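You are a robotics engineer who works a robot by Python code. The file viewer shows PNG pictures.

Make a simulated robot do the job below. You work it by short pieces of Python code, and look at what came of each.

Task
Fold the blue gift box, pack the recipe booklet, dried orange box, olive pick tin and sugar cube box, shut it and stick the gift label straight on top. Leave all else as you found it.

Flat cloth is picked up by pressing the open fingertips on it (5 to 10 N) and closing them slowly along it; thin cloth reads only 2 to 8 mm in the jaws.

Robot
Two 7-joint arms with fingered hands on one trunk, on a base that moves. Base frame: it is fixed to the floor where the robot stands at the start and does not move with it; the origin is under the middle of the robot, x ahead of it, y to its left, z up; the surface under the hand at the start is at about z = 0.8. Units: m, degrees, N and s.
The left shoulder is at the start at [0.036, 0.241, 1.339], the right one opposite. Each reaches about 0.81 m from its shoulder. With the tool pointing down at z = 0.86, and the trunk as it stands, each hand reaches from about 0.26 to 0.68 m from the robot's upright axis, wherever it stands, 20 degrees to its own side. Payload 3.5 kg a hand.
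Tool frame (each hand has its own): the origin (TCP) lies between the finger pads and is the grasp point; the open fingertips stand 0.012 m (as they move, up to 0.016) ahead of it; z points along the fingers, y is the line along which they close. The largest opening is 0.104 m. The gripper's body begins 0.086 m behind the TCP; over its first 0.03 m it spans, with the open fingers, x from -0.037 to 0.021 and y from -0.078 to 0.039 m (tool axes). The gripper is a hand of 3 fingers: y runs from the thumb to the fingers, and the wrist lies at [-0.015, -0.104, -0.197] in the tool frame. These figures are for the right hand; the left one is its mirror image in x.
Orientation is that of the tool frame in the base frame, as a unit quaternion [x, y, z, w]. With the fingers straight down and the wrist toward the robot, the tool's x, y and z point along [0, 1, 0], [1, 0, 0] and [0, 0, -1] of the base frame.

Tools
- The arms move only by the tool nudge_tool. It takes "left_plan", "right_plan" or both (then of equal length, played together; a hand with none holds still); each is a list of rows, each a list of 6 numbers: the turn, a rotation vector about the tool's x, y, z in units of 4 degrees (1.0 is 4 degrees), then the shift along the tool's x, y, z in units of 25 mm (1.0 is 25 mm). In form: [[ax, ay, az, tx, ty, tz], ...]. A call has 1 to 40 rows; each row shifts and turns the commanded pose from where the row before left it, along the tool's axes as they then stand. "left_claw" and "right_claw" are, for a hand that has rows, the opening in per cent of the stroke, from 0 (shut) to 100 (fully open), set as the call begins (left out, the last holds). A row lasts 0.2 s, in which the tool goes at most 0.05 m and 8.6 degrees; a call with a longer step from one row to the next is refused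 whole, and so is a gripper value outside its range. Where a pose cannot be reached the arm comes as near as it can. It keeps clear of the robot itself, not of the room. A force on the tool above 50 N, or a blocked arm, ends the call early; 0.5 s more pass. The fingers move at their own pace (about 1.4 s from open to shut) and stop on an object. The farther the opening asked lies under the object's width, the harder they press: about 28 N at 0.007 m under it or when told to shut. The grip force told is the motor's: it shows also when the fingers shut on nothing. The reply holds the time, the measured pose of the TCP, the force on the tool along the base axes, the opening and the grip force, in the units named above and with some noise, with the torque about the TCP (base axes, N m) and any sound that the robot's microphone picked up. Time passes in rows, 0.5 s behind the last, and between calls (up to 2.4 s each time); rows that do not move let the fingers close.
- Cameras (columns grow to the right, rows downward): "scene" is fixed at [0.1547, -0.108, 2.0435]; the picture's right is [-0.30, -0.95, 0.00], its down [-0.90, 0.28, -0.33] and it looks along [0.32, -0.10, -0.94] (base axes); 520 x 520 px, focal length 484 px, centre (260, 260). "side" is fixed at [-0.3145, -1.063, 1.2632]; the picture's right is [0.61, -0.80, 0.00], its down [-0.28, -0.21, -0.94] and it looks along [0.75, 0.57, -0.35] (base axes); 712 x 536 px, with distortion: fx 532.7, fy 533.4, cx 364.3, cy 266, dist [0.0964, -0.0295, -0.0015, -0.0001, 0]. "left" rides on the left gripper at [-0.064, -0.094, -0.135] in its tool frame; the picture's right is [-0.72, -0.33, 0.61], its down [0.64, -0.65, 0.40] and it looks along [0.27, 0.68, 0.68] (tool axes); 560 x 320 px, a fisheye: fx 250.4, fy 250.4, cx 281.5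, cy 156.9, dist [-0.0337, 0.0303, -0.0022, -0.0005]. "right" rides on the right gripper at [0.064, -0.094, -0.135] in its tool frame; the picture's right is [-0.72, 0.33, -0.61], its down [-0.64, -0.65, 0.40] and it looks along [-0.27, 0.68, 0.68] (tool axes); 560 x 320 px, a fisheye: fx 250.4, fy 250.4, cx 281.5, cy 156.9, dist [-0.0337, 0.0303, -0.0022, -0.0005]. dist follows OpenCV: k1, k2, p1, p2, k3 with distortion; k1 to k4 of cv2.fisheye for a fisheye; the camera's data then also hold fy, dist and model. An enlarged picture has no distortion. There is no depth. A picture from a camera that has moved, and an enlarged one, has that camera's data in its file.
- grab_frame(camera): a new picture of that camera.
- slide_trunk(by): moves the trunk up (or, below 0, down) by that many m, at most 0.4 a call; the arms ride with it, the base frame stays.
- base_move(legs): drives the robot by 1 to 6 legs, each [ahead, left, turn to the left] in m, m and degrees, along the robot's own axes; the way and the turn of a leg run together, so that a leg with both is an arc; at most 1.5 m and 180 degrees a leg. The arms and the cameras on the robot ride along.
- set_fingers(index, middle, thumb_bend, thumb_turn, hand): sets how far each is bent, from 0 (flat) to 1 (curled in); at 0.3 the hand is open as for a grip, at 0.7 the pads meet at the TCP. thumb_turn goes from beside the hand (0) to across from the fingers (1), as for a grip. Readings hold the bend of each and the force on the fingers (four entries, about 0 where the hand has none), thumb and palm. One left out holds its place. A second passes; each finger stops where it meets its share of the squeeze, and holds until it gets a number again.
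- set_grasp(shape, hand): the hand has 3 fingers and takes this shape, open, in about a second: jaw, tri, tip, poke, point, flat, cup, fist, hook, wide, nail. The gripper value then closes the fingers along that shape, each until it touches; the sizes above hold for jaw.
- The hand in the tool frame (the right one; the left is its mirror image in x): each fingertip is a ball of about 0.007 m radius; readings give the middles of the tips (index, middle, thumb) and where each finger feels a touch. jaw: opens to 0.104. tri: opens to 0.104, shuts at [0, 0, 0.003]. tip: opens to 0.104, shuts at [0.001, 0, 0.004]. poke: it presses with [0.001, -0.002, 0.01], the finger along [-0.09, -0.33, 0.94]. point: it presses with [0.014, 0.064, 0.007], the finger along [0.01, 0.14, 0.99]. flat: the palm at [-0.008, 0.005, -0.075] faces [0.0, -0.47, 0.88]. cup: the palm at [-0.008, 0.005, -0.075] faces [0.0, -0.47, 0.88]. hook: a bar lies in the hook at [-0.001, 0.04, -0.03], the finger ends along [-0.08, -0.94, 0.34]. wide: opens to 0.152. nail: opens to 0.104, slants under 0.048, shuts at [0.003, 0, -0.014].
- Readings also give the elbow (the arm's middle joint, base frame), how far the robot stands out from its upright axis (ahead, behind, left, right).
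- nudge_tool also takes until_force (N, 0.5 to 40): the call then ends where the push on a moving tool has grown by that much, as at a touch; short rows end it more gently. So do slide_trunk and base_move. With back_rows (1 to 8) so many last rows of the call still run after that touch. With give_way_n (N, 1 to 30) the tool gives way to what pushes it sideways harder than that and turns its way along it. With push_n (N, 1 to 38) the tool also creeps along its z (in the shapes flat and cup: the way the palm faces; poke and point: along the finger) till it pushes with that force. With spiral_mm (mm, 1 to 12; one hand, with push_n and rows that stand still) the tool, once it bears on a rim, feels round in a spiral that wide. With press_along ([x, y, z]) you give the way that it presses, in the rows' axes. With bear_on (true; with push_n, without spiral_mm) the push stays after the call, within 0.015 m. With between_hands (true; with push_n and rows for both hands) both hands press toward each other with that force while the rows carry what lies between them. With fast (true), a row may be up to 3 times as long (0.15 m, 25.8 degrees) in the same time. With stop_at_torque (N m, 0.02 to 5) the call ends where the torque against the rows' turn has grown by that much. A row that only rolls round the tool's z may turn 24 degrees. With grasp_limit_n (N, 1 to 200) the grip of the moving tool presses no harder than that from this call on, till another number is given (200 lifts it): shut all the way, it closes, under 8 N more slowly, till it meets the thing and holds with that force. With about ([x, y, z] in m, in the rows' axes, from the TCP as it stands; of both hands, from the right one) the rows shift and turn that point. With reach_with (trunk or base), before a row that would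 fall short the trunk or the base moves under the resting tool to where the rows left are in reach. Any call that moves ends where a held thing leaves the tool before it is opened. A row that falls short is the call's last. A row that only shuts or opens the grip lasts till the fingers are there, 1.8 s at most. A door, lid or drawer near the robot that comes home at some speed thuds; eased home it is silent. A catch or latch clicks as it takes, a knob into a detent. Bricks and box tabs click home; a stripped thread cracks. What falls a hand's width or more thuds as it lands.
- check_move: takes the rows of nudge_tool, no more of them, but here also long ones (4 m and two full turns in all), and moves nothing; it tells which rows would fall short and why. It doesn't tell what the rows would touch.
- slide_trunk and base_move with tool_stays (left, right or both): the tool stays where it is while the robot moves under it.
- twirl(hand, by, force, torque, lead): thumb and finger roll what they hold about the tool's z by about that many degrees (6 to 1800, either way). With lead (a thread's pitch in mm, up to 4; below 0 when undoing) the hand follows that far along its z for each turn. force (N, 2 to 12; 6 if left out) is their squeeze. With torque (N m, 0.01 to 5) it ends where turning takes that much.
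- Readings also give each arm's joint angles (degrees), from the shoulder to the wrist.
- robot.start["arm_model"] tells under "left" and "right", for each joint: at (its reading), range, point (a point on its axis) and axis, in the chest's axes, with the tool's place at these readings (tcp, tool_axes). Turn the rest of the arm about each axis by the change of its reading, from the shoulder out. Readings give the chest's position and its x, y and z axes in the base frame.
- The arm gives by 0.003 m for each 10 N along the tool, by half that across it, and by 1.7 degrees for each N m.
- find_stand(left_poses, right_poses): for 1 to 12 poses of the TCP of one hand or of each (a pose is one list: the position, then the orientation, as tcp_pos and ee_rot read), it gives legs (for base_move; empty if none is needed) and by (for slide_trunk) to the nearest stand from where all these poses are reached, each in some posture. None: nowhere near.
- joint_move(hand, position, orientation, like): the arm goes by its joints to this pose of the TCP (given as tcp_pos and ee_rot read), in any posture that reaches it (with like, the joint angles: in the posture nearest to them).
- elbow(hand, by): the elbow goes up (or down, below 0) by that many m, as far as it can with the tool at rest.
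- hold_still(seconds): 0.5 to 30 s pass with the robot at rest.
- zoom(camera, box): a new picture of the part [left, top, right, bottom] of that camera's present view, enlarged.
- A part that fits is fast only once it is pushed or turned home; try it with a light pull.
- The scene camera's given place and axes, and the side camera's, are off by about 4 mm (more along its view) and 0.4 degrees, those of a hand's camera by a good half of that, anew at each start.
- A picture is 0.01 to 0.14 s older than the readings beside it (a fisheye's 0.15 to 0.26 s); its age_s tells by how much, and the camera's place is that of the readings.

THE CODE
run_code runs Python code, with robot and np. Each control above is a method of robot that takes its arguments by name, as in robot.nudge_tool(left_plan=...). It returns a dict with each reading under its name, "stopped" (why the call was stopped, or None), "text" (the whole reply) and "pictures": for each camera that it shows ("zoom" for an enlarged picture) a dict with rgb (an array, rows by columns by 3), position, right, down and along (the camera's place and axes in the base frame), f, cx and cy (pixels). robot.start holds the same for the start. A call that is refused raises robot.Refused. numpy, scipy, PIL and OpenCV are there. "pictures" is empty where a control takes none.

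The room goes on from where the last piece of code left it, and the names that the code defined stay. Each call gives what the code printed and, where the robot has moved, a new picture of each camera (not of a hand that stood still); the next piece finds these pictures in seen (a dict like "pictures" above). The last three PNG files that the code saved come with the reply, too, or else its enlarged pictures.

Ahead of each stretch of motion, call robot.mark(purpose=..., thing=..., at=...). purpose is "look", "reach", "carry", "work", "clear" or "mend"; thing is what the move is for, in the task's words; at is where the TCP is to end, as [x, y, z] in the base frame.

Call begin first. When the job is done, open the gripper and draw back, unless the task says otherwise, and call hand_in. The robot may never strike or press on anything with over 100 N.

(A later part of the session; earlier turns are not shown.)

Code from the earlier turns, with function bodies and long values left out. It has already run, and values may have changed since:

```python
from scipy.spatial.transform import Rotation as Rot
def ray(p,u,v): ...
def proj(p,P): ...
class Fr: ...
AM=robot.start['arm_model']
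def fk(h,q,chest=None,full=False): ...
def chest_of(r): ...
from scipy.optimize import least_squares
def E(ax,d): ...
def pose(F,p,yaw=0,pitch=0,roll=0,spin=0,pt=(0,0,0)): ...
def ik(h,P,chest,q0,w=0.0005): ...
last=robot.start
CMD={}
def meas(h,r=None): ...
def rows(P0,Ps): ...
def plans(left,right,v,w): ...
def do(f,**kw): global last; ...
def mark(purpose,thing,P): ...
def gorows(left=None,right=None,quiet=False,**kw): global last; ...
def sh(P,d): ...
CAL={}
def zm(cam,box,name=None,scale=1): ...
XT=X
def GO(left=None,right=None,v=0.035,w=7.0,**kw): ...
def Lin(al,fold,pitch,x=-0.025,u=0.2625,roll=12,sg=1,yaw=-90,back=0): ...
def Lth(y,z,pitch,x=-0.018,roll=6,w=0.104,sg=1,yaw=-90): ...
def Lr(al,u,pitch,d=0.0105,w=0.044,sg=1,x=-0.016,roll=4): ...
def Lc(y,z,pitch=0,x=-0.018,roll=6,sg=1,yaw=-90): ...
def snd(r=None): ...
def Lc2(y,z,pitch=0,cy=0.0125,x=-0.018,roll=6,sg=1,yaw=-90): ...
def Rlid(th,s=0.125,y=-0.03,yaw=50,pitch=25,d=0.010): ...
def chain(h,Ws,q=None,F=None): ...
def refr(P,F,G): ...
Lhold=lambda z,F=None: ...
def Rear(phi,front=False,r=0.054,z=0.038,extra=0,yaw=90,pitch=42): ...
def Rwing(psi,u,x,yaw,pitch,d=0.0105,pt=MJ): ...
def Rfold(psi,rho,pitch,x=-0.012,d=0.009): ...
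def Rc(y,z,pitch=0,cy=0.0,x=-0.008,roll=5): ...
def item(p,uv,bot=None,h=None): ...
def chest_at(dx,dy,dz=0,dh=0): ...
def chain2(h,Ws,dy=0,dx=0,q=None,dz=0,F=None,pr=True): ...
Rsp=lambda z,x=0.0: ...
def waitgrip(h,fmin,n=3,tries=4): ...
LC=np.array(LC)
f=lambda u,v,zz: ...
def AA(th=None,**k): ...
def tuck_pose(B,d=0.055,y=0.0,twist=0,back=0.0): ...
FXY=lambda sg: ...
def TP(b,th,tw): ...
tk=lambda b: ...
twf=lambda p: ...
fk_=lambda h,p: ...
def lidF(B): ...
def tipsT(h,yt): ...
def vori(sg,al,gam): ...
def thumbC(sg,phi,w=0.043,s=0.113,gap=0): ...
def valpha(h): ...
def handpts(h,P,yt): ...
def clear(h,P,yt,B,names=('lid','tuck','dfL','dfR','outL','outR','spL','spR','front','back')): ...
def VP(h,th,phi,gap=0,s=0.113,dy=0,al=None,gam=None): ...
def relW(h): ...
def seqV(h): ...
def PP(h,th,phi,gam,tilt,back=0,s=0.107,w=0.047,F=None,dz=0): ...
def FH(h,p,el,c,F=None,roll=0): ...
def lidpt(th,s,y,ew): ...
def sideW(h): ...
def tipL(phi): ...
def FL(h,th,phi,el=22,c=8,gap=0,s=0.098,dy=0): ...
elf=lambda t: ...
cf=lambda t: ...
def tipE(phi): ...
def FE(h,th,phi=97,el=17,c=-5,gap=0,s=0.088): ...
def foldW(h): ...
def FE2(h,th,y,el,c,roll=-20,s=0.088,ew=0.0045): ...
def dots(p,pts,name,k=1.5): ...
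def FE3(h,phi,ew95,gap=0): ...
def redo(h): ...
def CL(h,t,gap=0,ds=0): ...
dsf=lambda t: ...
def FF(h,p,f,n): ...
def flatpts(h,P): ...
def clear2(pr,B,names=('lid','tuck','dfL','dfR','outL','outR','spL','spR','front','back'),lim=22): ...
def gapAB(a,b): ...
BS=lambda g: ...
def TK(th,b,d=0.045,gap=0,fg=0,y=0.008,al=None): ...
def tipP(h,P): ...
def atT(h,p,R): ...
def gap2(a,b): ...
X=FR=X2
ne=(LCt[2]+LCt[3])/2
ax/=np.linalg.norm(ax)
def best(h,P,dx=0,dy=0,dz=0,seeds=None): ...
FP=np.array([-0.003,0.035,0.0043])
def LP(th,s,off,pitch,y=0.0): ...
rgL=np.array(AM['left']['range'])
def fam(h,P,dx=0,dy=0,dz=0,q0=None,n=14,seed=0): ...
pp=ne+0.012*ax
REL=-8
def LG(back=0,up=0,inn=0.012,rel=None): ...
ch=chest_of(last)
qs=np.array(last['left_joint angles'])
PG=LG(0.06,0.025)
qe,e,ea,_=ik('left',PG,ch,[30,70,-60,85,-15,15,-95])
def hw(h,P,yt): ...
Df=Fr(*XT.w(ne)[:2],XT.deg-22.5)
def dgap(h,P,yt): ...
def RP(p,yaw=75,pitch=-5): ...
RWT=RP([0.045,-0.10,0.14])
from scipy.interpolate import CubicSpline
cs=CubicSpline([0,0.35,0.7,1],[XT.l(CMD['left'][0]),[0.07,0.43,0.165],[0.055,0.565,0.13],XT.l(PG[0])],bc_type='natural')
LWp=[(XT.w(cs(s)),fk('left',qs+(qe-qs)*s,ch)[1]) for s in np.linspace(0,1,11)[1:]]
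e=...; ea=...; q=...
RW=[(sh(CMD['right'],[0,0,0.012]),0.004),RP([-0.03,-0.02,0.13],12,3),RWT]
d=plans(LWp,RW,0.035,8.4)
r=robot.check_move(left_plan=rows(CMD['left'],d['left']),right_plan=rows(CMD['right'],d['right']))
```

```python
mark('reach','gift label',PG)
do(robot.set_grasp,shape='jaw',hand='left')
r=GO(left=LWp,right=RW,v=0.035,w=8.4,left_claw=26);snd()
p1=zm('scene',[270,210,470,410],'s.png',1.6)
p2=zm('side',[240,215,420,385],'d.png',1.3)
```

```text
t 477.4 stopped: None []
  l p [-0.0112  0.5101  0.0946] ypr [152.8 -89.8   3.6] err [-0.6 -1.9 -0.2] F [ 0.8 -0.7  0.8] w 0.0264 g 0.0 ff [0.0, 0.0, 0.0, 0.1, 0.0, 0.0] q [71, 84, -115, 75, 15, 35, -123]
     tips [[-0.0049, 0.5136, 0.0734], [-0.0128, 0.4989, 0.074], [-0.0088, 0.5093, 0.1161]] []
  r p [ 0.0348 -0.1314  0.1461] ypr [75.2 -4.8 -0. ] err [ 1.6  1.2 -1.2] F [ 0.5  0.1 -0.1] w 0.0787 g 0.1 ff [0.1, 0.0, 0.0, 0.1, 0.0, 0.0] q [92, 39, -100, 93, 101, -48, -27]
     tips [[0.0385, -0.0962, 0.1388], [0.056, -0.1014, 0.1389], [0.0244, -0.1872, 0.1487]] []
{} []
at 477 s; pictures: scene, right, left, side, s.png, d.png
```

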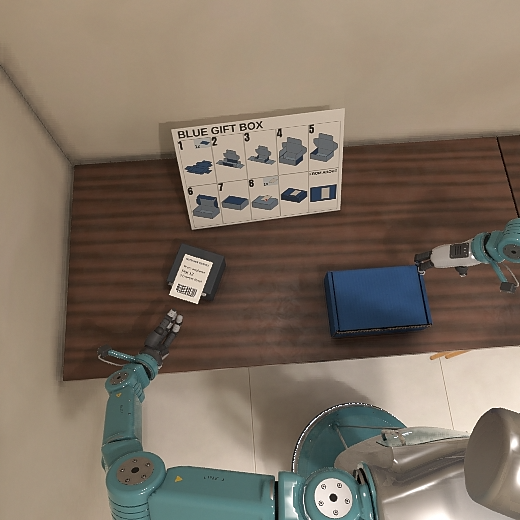

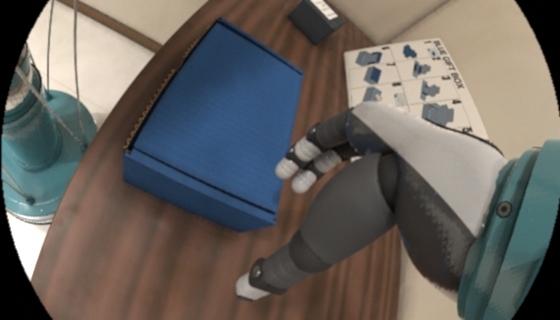

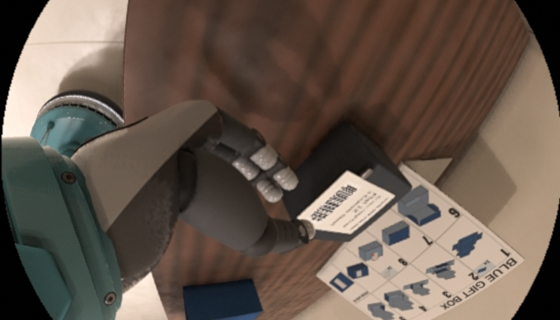

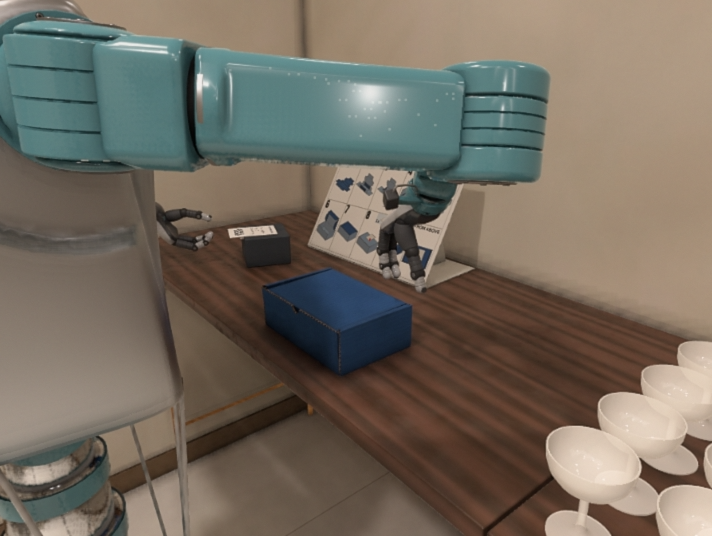

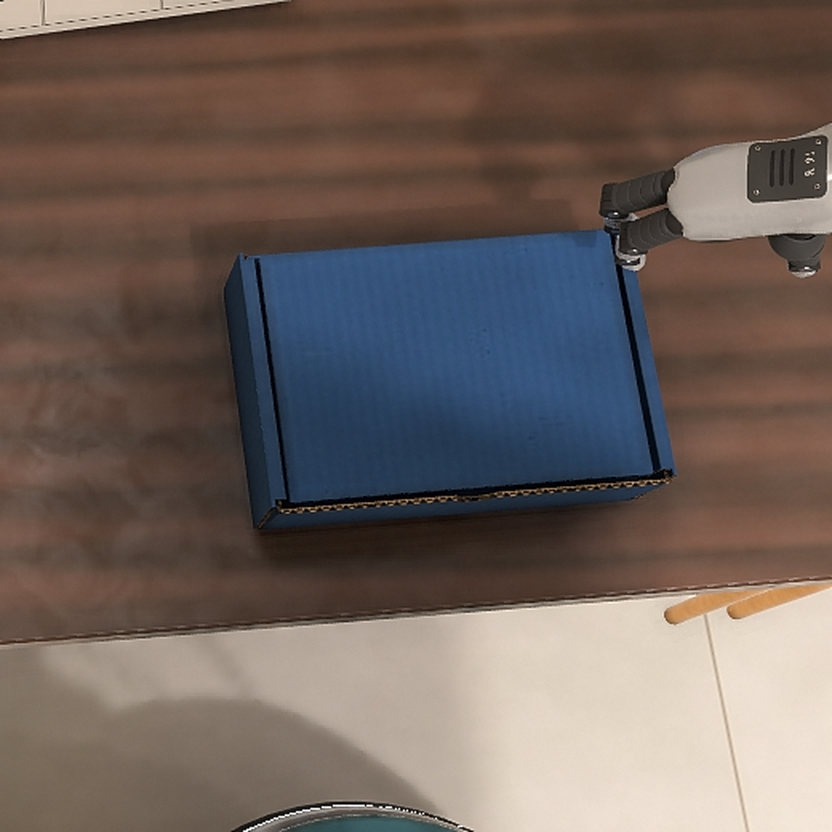

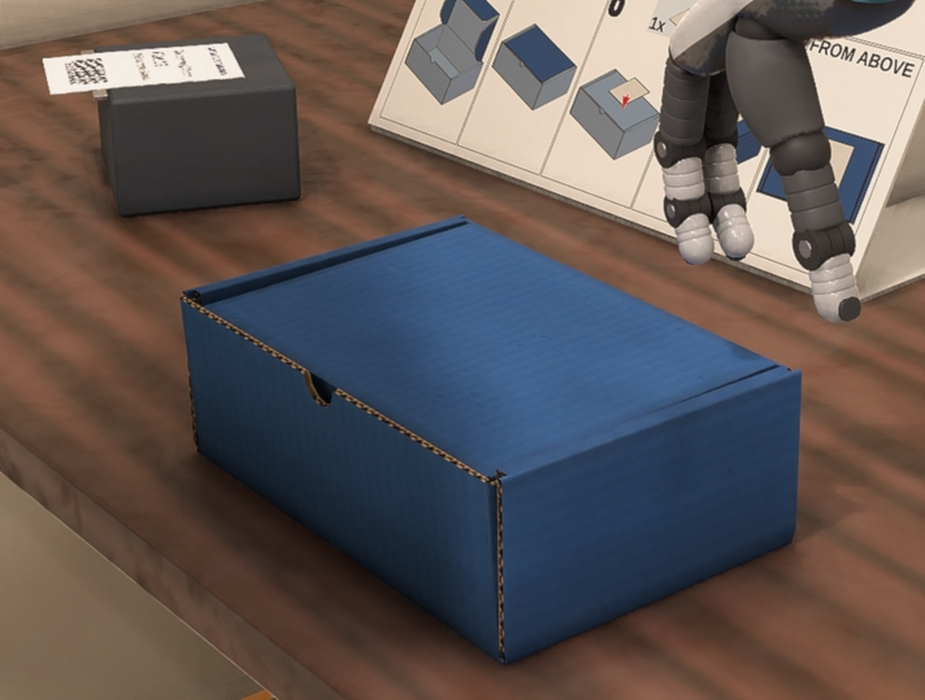

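```python
pa=zm('scene',[145,235,235,345],'s.png',1.6)
pb=zm('side',[150,185,300,280],'d.png',1.3)
pc=zm('left',[235,130,415,260],'l.png',1.5)
print(pa['rgb'].shape,pb['rgb'].shape,pc['rgb'].shape)
for p,k in((pa,1.6),(pb,1.3),(pc,1.5)): print((proj(p,np.array(LC))*k).round(1).tolist())
print(CAL.keys())
```

```text
(520, 520, 3) (539, 712, 3) (560, 560, 3)
[[379.3, 143.6], [590.4, 208.7], [473.2, 522.2], [258.3, 453.1]]
[[757.7, 312.7], [783.9, 362.2], [488.7, 390.4], [476.7, 337.5]]
[[709.1, 380.1], [505.3, 545.7], [242.6, 486.2], [482.1, 257.8]]
dict_keys(['scene', 'side'])
at 477 s; pictures: s.png, d.png, l.png
```

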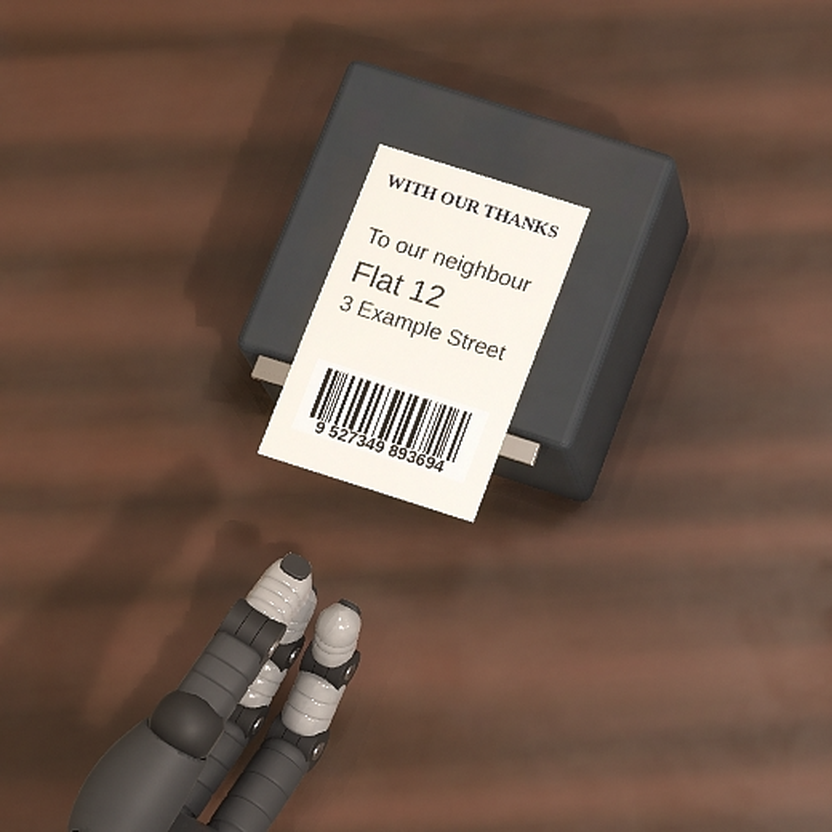

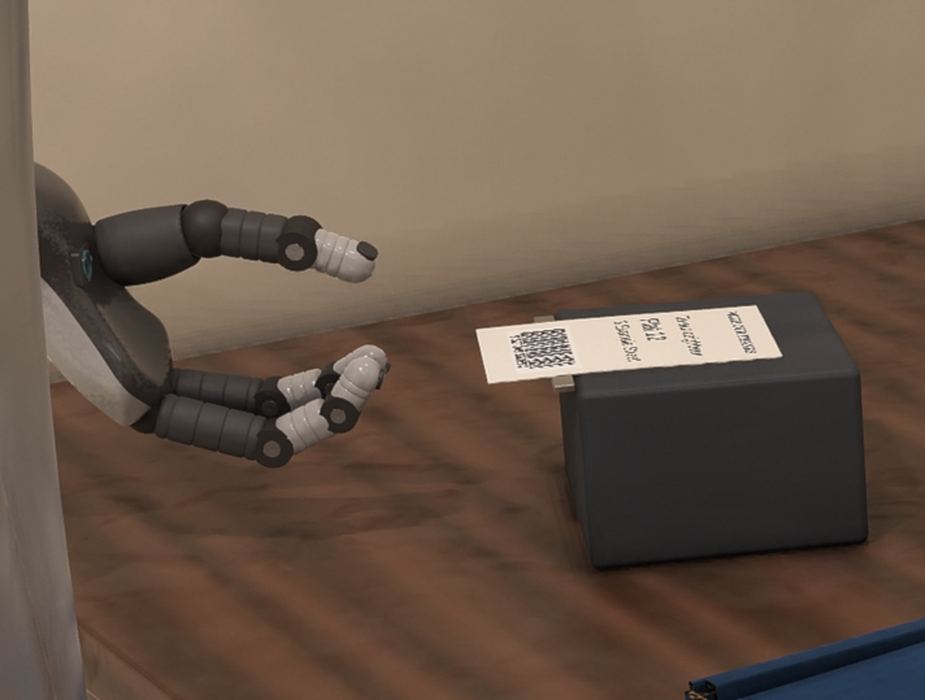

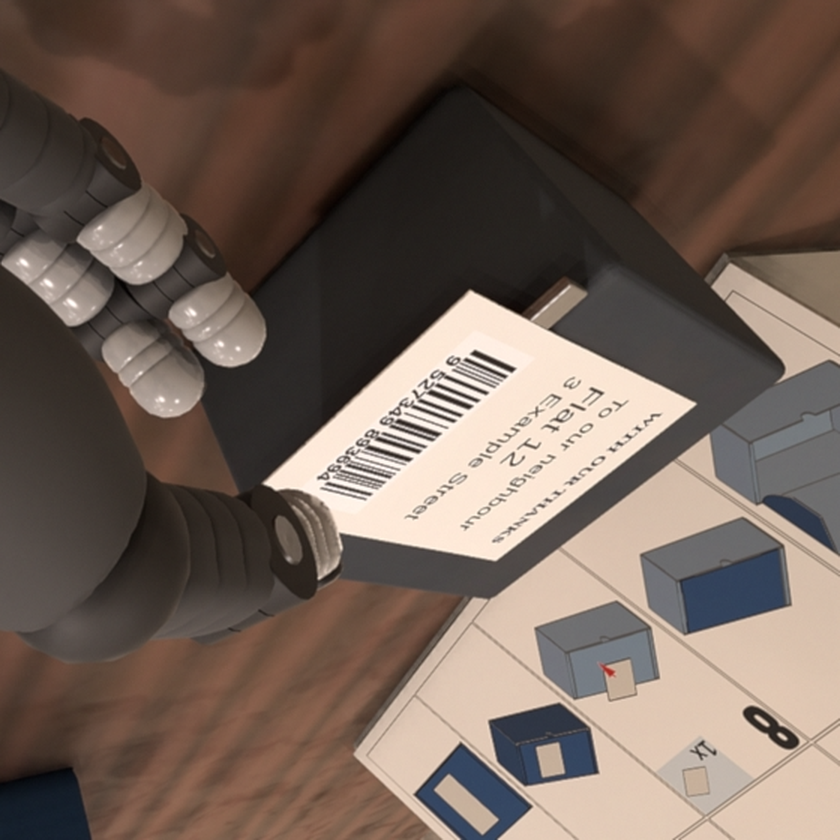

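```python
def tr(obs):
    Am=np.zeros((3,3));b=np.zeros(3);rs=[ray(p,u/k,v/k) for p,k,(u,v) in obs]
    for o,d in rs: M=np.eye(3)-np.outer(d,d);Am+=M;b+=M@o
    x=np.linalg.solve(Am,b);return x,[round(np.linalg.norm(np.cross(x-o,d))*1000,1) for o,d in rs]
S=[(379,144),(590,209),(473,522),(258,453)];D=[(756,306),(781,357),(487,383),(476,329)];H=[(696,404),(496,561),None,(471,291)]
for s,d_,h_ in zip(S,D,H):
    x,e=tr([(pa,1.6,s),(pb,1.3,d_)]);print('sd',XT.l(x).round(4),e,end=' ')
    if h_: x,e=tr([(pa,1.6,s),(pc,1.5,h_)]);print('sh',XT.l(x).round(4),e,end='')
    print()
p,R=meas('left');tips=np.array([p+R@np.array(t) for t in last['left_fingertips']])
for pic_,k in((pa,1.6),(pb,1.3),(pc,1.5)): print((proj(pic_,tips)*k).round(1).tolist())
print([XT.l(t).round(4).tolist() for t in tips])
print(XT.l(tr([(pa,1.6,(337,622)),(pb,1.3,(365,375))])[0]),XT.l(tr([(pa,1.6,(290,578)),(pb,1.3,(357,262))])[0]))
```

```text
sd [0.2475 0.6171 0.0742] [np.float64(0.3), np.float64(0.3)] sh [0.2446 0.6149 0.0762] [np.float64(2.7), np.float64(2.7)]
sd [0.2177 0.5457 0.0745] [np.float64(0.1), np.float64(0.1)] sh [0.2158 0.5445 0.0758] [np.float64(1.9), np.float64(1.9)]
sd [0.1111 0.5896 0.0738] [np.float64(0.1), np.float64(0.1)] 
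sd [0.1406 0.6605 0.0739] [np.float64(0.4), np.float64(0.4)] sh [0.1378 0.6589 0.0768] [np.float64(1.9), np.float64(1.9)]
[[306.9, 602.9], [351.7, 622.7], [299.0, 584.4]]
[[370.2, 362.4], [367.0, 373.2], [354.9, 263.0]]
[[232.8, 329.9], [172.9, 386.8], [295.3, 542.5]]
[[0.0879, 0.6455, 0.0734], [0.0799, 0.6308, 0.074], [0.0839, 0.6411, 0.1161]]
[0.08110153 0.63590799 0.07178072] [0.08621426 0.64407791 0.11553184]
at 477 s; pictures: none, as the robot has not moved
```

```python
LCt=np.array([XT.l(tr([(pa,1.6,s),(pb,1.3,d_)])[0]) for s,d_ in zip(S,D)])
ne=(LCt[2]+LCt[3])/2;ax=(LCt[0]+LCt[1])/2-ne;ax[2]=0;LL=np.linalg.norm(ax);ax/=LL;LWd=(np.linalg.norm(LCt[0]-LCt[1])+np.linalg.norm(LCt[2]-LCt[3]))/2
print(LL,LWd,np.degrees(np.arctan2(ax[1],ax[0])));ne[2]=0.0735;ne[1]-=0.001
G=LG(inn=0.0085)
mark('reach','gift label',G)
r=GO(left=[(LG(0.025,0.001,inn=0.0085),0.02),(G,0.008)])
pb=zm('side',[190,195,300,275],'d.png',1.3)
pc=zm('left',[235,110,415,260],'l.png',1.5)
```

```text
0.11534910987473371 0.07708960071034268 -22.243042019443827
t 478.9 stopped: None []
  l p [0.0419 0.4887 0.0725] ypr [-143.7  -89.8   67. ] err [ 0.9 -0.3 -1. ] F [-0.4  0.2 -0.1] w 0.0264 g 0.1 ff [0.0, 0.0, 0.0, 0.0, 0.0, 0.1] q [70, 74, -113, 67, 17, 33, -122]
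     tips [[0.0483, 0.4922, 0.0513], [0.0403, 0.4775, 0.0519], [0.0443, 0.488, 0.094]] []
at 479 s; pictures: scene, left, side, d.png, l.png
```

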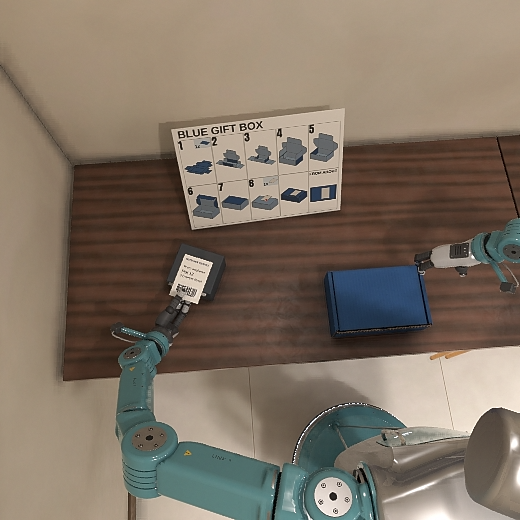

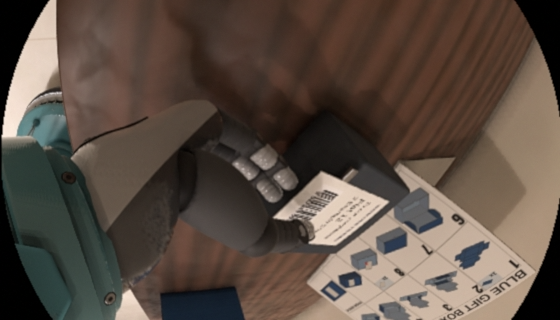

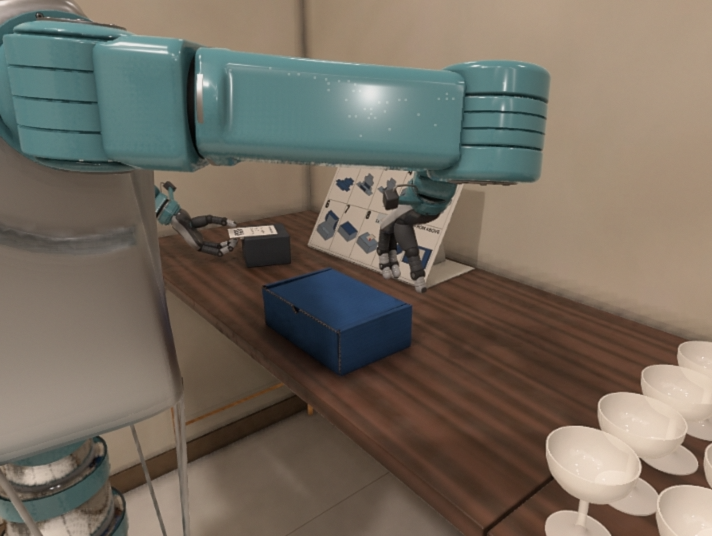

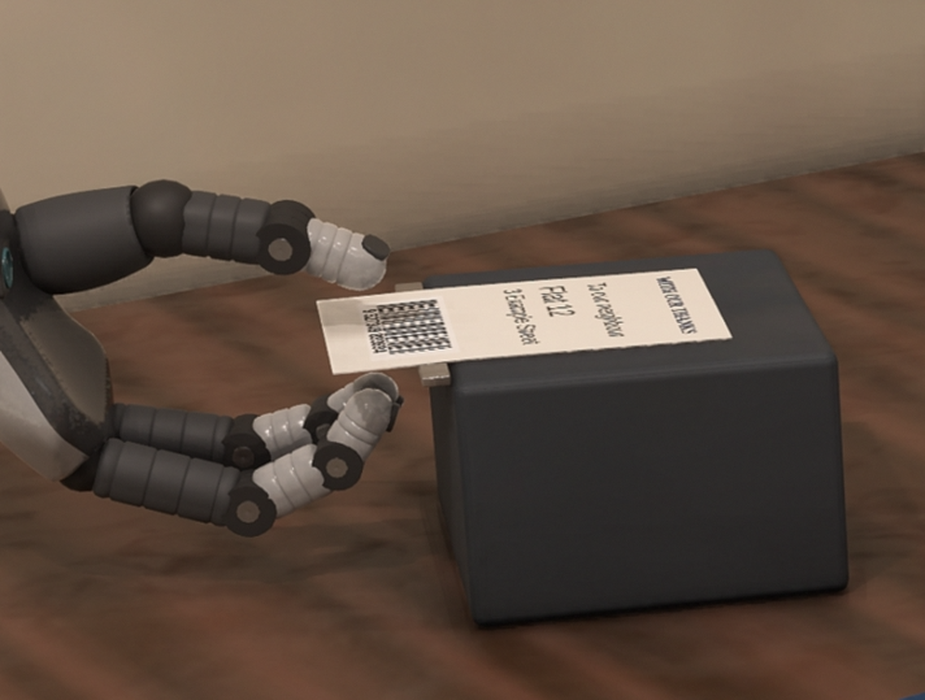

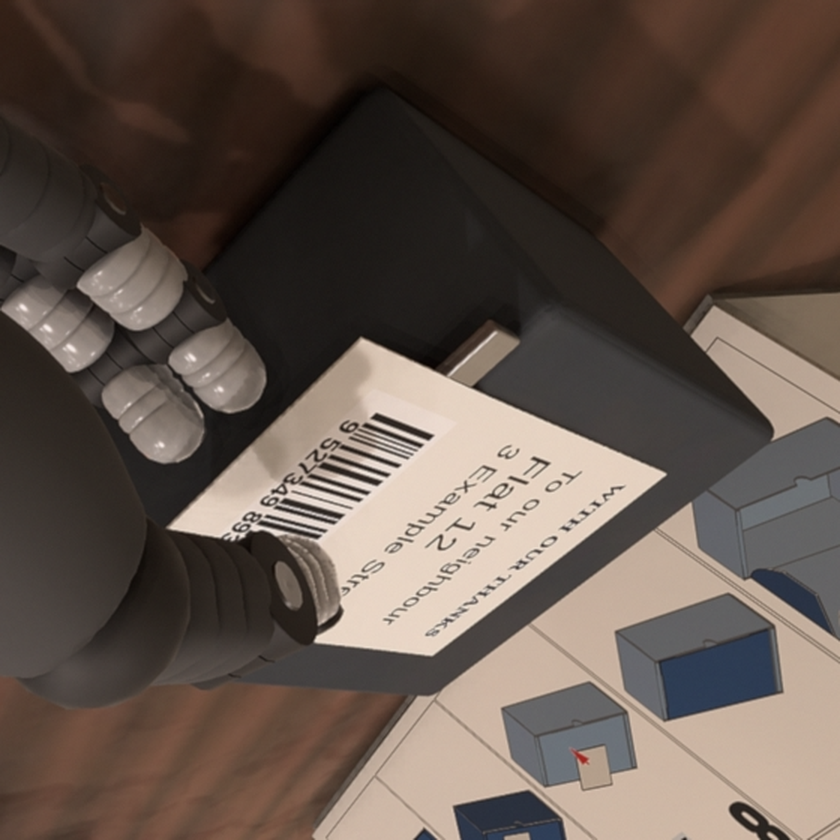

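```python
gorows(left=[CMD['left']]*2,left_claw=0,grasp_limit_n=7);waitgrip('left',5)
snd()
pb=zm('side',[190,195,300,275],'d.png',1.3)
pc=zm('left',[235,110,415,260],'l.png',1.5)
```

```text
t 480.6 stopped: None []
  l p [0.0416 0.4888 0.0726] ypr [-143.7  -89.8   67. ] err [ 0.6 -0.3 -0.9] F [-0.9 -0.3 -0.2] w 0.0001 g 7.4 ff [5.9, 0.4, 0.1, 0.1, 7.1, 0.0] q [70, 74, -114, 67, 17, 33, -122]
     tips [[0.0474, 0.4918, 0.0694], [0.0373, 0.4783, 0.067], [0.0445, 0.4875, 0.0806]] [('left_touch', [[-0.0064, -0.0015, 0.0029], [0.0112, -0.0009, 0.0019], [-0.0004, -0.0028, 0.0047]])]
t 480.6 stopped: None []
  l p [0.0416 0.4888 0.0726] ypr [-143.7  -89.8   67. ] err [ 0.6 -0.3 -0.9] F [-0.9 -0.3 -0.2] w 0.0001 g 7.4 ff [5.9, 0.4, 0.1, 0.1, 7.1, 0.0] q [70, 74, -114, 67, 17, 33, -122]
     tips [[0.0474, 0.4918, 0.0694], [0.0373, 0.4783, 0.067], [0.0445, 0.4875, 0.0806]] [('left_touch', [[-0.0064, -0.0015, 0.0029], [0.0112, -0.0009, 0.0019], [-0.0004, -0.0028, 0.0047]])]
[[-0.0056, 0.0032, 0.0034], [0.0112, 0.0056, 0.0017], [-0.0004, -0.008, 0.0031]]
{} []
at 481 s; pictures: scene, left, side, d.png, l.png
```

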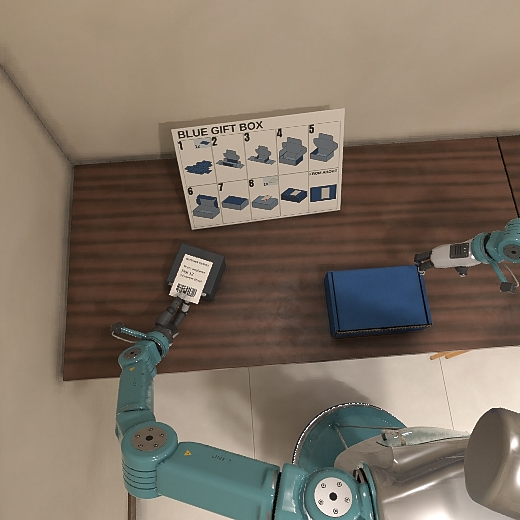

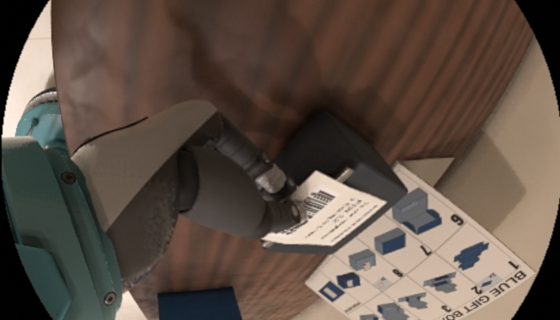

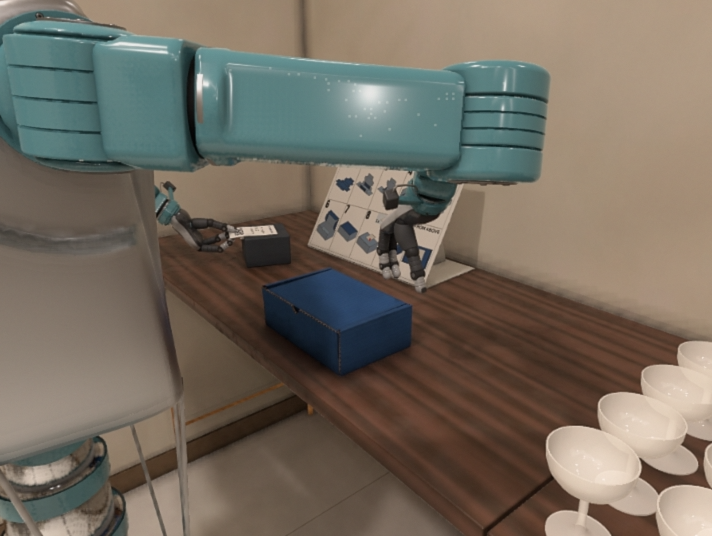

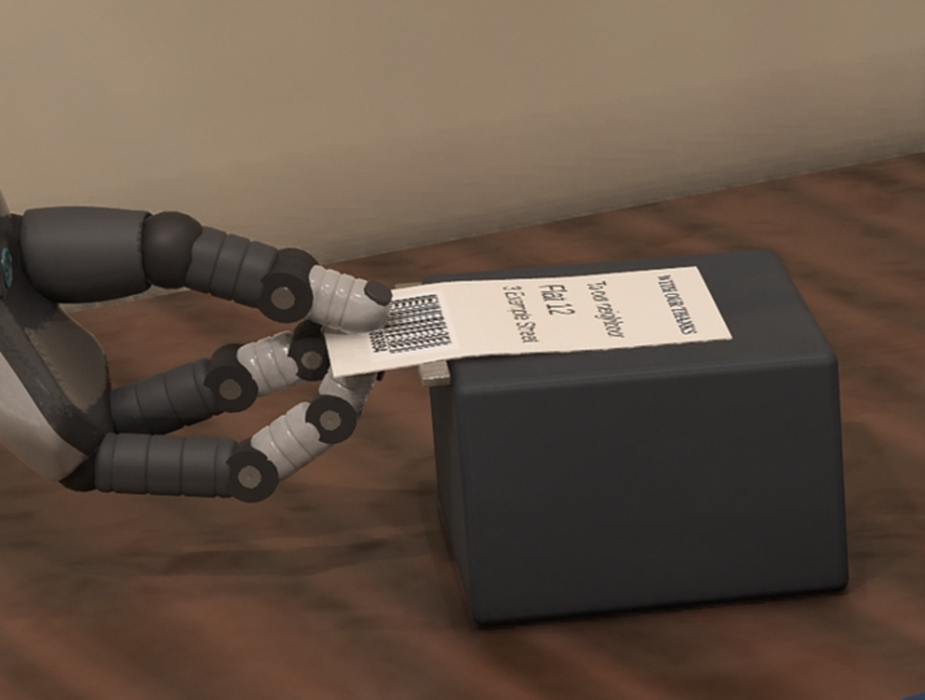

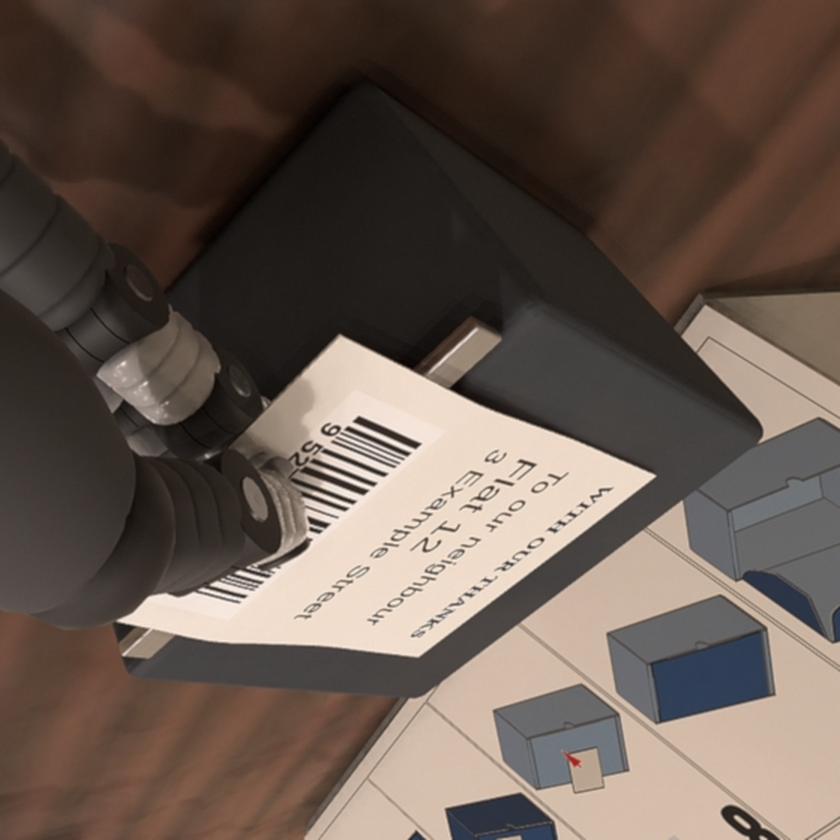

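```python
axw=XT.R@ax
P=sh(CMD['left'],np.array([0,0,0.035])+0.001*axw)
mark('carry','gift label',P)
r=GO(left=[P],v=0.005,until_force=4);snd()
pb=zm('side',[190,190,300,275],'d.png',1.3)
pc=zm('left',[235,100,425,290],'l.png',1.5)
```

```text
t 482.7 stopped: None []
  l p [0.0429 0.4889 0.1086] ypr [171.3 -89.9  22. ] err [1.  0.2 0.1] F [-0.8 -0.7 -0.5] w 0.0001 g 6.8 ff [6.6, 1.6, 0.0, 0.1, 7.2, 0.0] q [78, 79, -115, 74, 7, 31, -113]
     tips [[0.0494, 0.4918, 0.1066], [0.0407, 0.4776, 0.1032], [0.0457, 0.4869, 0.1152]] [('left_touch', [[-0.0059, -0.0023, 0.0038], [0.0112, 0.0001, 0.003], [-0.001, -0.0024, 0.0029]])]
{} []
at 483 s; pictures: scene, left, side, d.png, l.png
```

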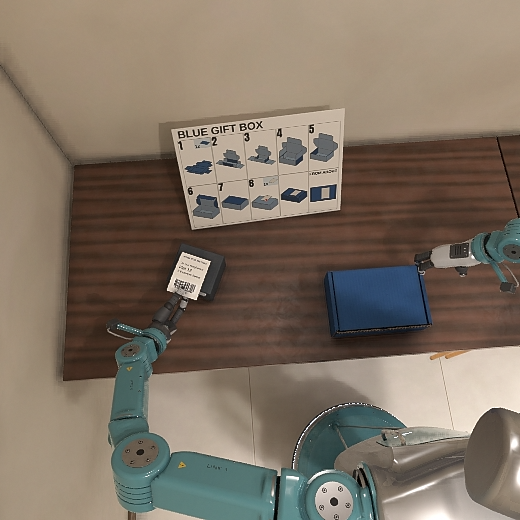

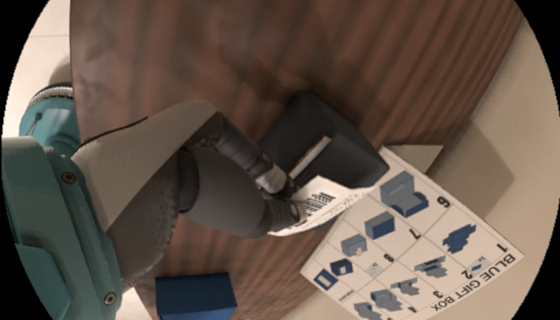

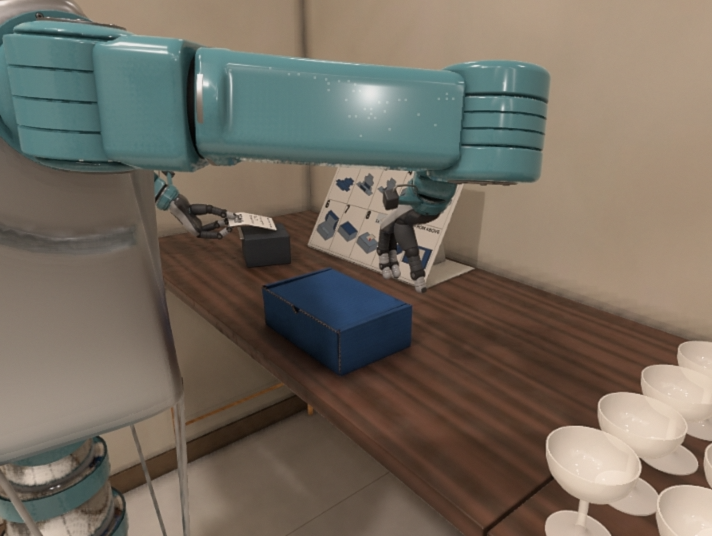

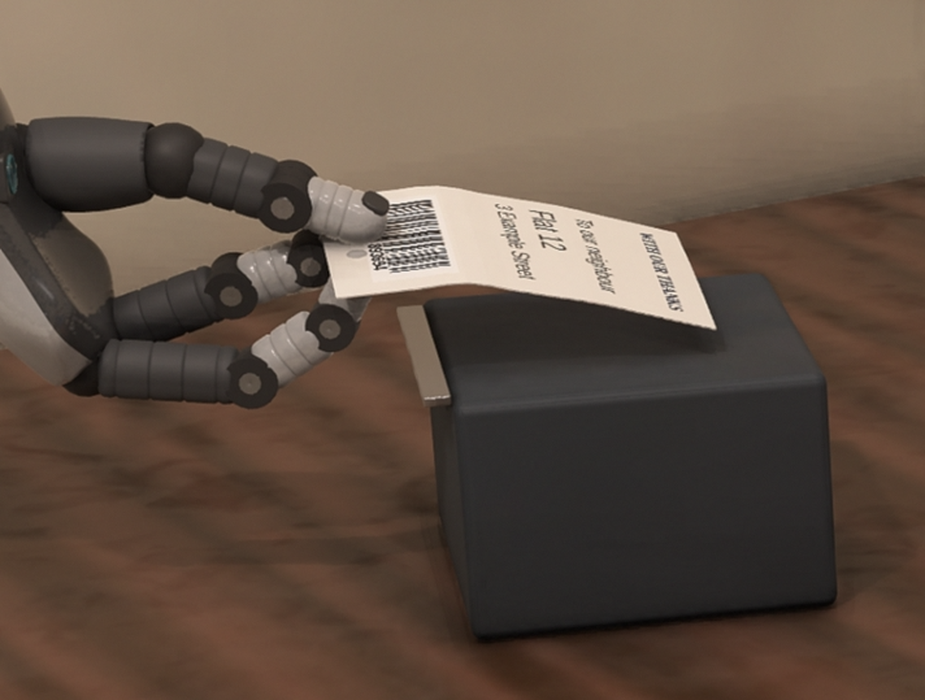

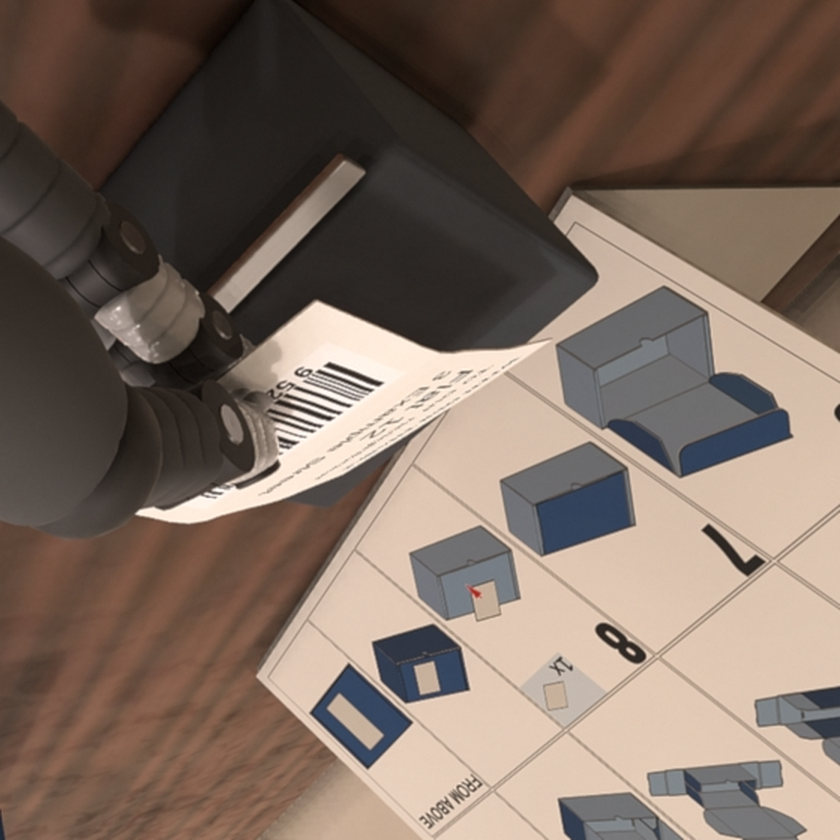

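```python
pa=zm('scene',[150,240,225,315],'s.png',1.6)
pb=zm('side',[210,195,290,245],'d.png',1.3)
```

```text
at 483 s; pictures: s.png, d.png
```

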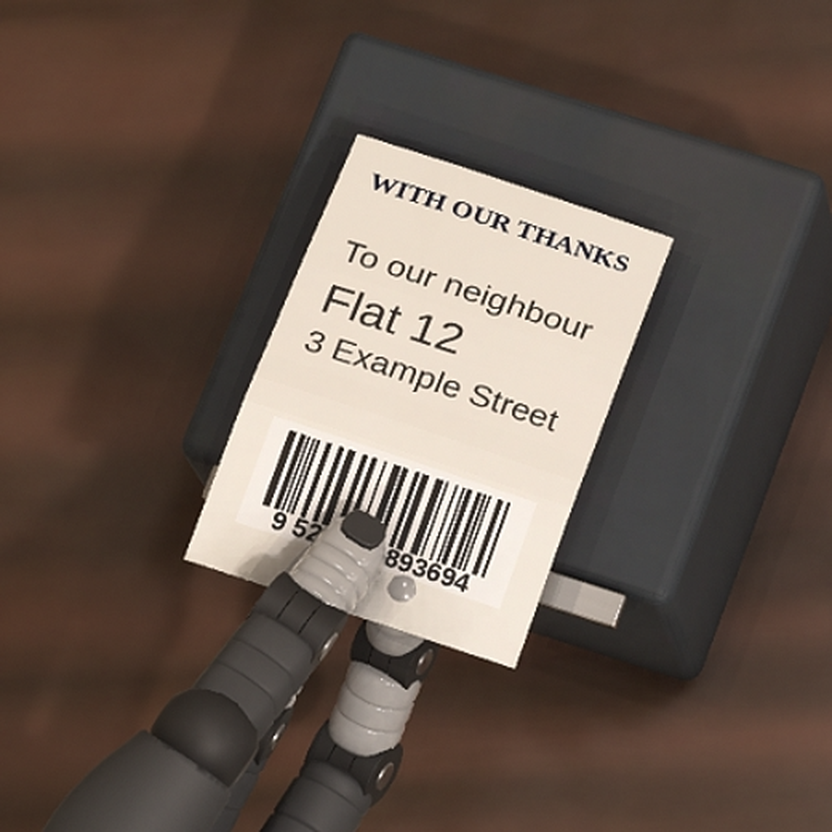

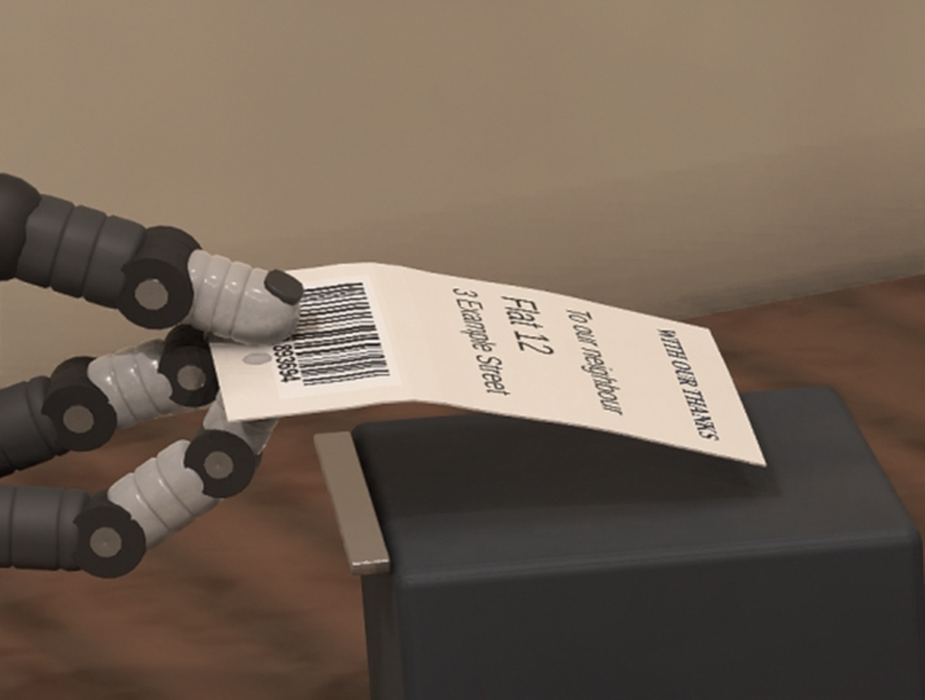

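```python
LL=0.1155;LWd=0.077
def labpt(M,s,y):
    o,R,a1,a2=M;p=np.zeros(3);ang=0
    for i,a in enumerate((0,a1,a2)):
        ang+=np.radians(a);l=np.clip(s-i*LL/3,0,LL/3);p=p+l*np.array([np.cos(ang),0,-np.sin(ang)])
    return o+R@(p+[0,y*LWd/2,0])
def fitL(obs,M0,reg=0.05):
    def un(x): return M0[0]+x[:3]/1000,Rot.from_rotvec(np.radians(x[3:6])).as_matrix()@M0[1],x[6],x[7]
    def f(x):
        M=un(x);r=[]
        for p,k,(s,y),uv,w in obs:
            o,d=ray(p,uv[0]/k,uv[1]/k);v=labpt(M,s*LL,y)-o;r.append((v-d*(v@d))*1000*w)
        return np.r_[np.concatenate(r),reg*(x[6]-M0[2]),reg*(x[7]-M0[3])]
    s=least_squares(f,[0,0,0,0,0,0,M0[2],M0[3]]);M=un(s.x)
    print('res',np.linalg.norm(s.fun[:-2].reshape(-1,3),axis=1).round(1),'bends',round(M[2],1),round(M[3],1));return M
M0=(XT.w(ne+[0,0,0.035]),XT.R@E('z',-22),20,5)
obs=[(pa,1.6,(1,1),(358,134),1),(pa,1.6,(1,-1),(674,238),1),(pa,1.6,(0,-1),(516,668),1),(pa,1.6,(0,1),(184,560),1),
(pb,1.3,(1,1),(709,328),1),(pb,1.3,(1,-1),(767,466),1),(pb,1.3,(0,-1),(227,421),1),(pb,1.3,(1/3,1),(373,263),.5),(pb,1.3,(1/3,-1),(412,402),.5),(pb,1.3,(2/3,1),(545,287),.3),(pb,1.3,(2/3,-1),(590,427),.3)]
M=fitL(obs,M0)
for s,y in[(0,1),(0,-1),(1/3,1),(1/3,-1),(1,1),(1,-1)]: print(s,y,XT.l(labpt(M,s*LL,y)).round(4),(proj(pc,labpt(M,s*LL,y)[None])*1.5).round())
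print('near seg ypr',Rot.from_matrix(XT.R.T@M[1]).as_euler('ZYX',degrees=True).round(1))
p,R=meas('left');MT=(R.T@(M[0]-p),R.T@M[1],M[2],M[3]);print(MT)
# finger joints in the tool frame
for nm,s,d_ in[('DIP',(392,655),(212,455)),('PIP',(362,770),(100,535))]:
    x,e=tr([(pa,1.6,s),(pb,1.3,d_)]);print(nm,(R.T@(x-p)).round(4),e)
```

```text
res [0.5 0.3 0.2 0.4 0.4 0.4 0.3 0.4 0.1 0.2 0.2] bends 15.6 5.5
0 1 [0.141  0.6596 0.1139] [[333. 270.]]
0 -1 [0.1133 0.5886 0.1032] [[ 66. 484.]]
0.3333333333333333 1 [0.1768 0.6456 0.115 ] [[458. 327.]]
0.3333333333333333 -1 [0.1492 0.5745 0.1043] [[199. 508.]]
1 1 [0.2466 0.6217 0.0932] [[571. 323.]]
1 -1 [0.219  0.5506 0.0826] [[355. 464.]]
near seg ypr [-21.5  -1.7   8. ]
(array([ 1.41800315e-03,  8.53671203e-05, -9.03156955e-03]), array([[-0.15942706, -0.97692383,  0.14213668],
       [-0.03131445, -0.13890139, -0.989811  ],
       [ 0.98671294, -0.16225359, -0.00844719]]), np.float64(15.572821107071688), np.float64(5.473655960319727))
DIP [ 0.0088  0.0213 -0.0096] [np.float64(0.3), np.float64(0.3)]
PIP [ 0.0118  0.0372 -0.0338] [np.float64(0.0), np.float64(0.0)]
at 483 s; pictures: none, as the robot has not moved
```

```python
pk=zm('scene',[245,165,345,225],'s.png',1.8)
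XC,YC=0.0,-0.0203
def zl(x): return 0.0795+(x+0.073)/0.152*0.003
def LAY(a,a2,a3,dz=0,dx=0,dy=0,dyaw=0):
    l=LL/3;an=np.radians([a,a2,a3]);xf_=XC+LL/2+dx
    Rz=E('z',dyaw);o=np.array([xf_,YC+dy,zl(xf_)+dz])+Rz@[-l*np.cos(an).sum(),0,l*np.sin(an).sum()]
    Rl=X.R@Rz@E('y',a);Rt=Rl@MT[1].T;return X.w(o)-Rt@MT[0],Rt
def fingpts(P):
    L=[]
    def cap(a,b,r0,r1,n=6):
        for k in np.linspace(0,1,n): L.append(np.r_[np.array(a)*(1-k)+np.array(b)*k,r0*(1-k)+r1*k])
    for x,dy in((-0.006,-0.002),(0.011,0)):
        a,b,c,d=(x,0.0056+dy,0.002),(x,0.0213+dy,-0.0096),(x,0.0372+dy,-0.0338),(x,0.034,-0.078)
        cap(a,b,0.007,0.008);cap(b,c,0.008,0.009);cap(c,d,0.009,0.012)
    L=np.array(L);return np.array([X.l(q) for q in P[0]+L[:,:3]@P[1].T]),L[:,3]
def boxgap(P):
    q,r=fingpts(P);out=[]
    for lo,hi in(([-0.0815,-0.12,0],[-0.077,0.12,0.083]),([-0.077,-0.12,0],[0.08,0.12,0.0805])):
        out.append(round((np.linalg.norm(np.maximum(0,np.maximum(np.array(lo)-q,q-hi)),axis=1)-r).min()*1000,1))
    return out
Ws=[LAY(10,25,30,dz=0.012),LAY(10,25,30),LAY(20,22,16),LAY(27,20,5),LAY(30,21,0),LAY(35,15,0)]
print([boxgap(P) for P in Ws])
q=ik('left',Ws[0],chest_of(last),[76,10,-111,112,27,-90,-70])[0];chain('left',Ws,q=q,F=XT)
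```

```text
[[np.float64(13.5), np.float64(16.0)], [np.float64(1.5), np.float64(4.0)], [np.float64(4.0), np.float64(7.5)], [np.float64(4.3), np.float64(7.4)], [np.float64(5.0), np.float64(7.9)], [np.float64(6.8), np.float64(9.2)]]
[0.053 0.111 0.135] [  77.   14. -109.  122.   19.  -87.  -66.] 0.0 0.0 [[-0.03, 0.4, 0.33], [-0.12, 0.14, 0.27]]
[0.053 0.111 0.123] [  76.   14. -110.  121.   17.  -86.  -65.] 0.0 0.0 [[-0.04, 0.4, 0.33], [-0.12, 0.14, 0.26]]
[0.05  0.111 0.117] [  78.   16. -105.  120.   30.  -81.  -70.] 0.0 0.0 [[-0.04, 0.41, 0.33], [-0.1, 0.14, 0.28]]
[0.05  0.111 0.112] [  78.   17. -102.  117.   39.  -78.  -73.] 0.0 0.0 [[-0.03, 0.42, 0.34], [-0.07, 0.14, 0.3]]
[0.051 0.111 0.11 ] [  79.   17. -101.  116.   44.  -76.  -76.] 0.0 0.0 [[-0.03, 0.42, 0.34], [-0.06, 0.14, 0.3]]
[0.051 0.111 0.109] [ 79.  17. -99. 114.  51. -75. -79.] 0.0 0.0 [[-0.03, 0.42, 0.35], [-0.05, 0.14, 0.31]]
at 483 s; pictures: s.png
```

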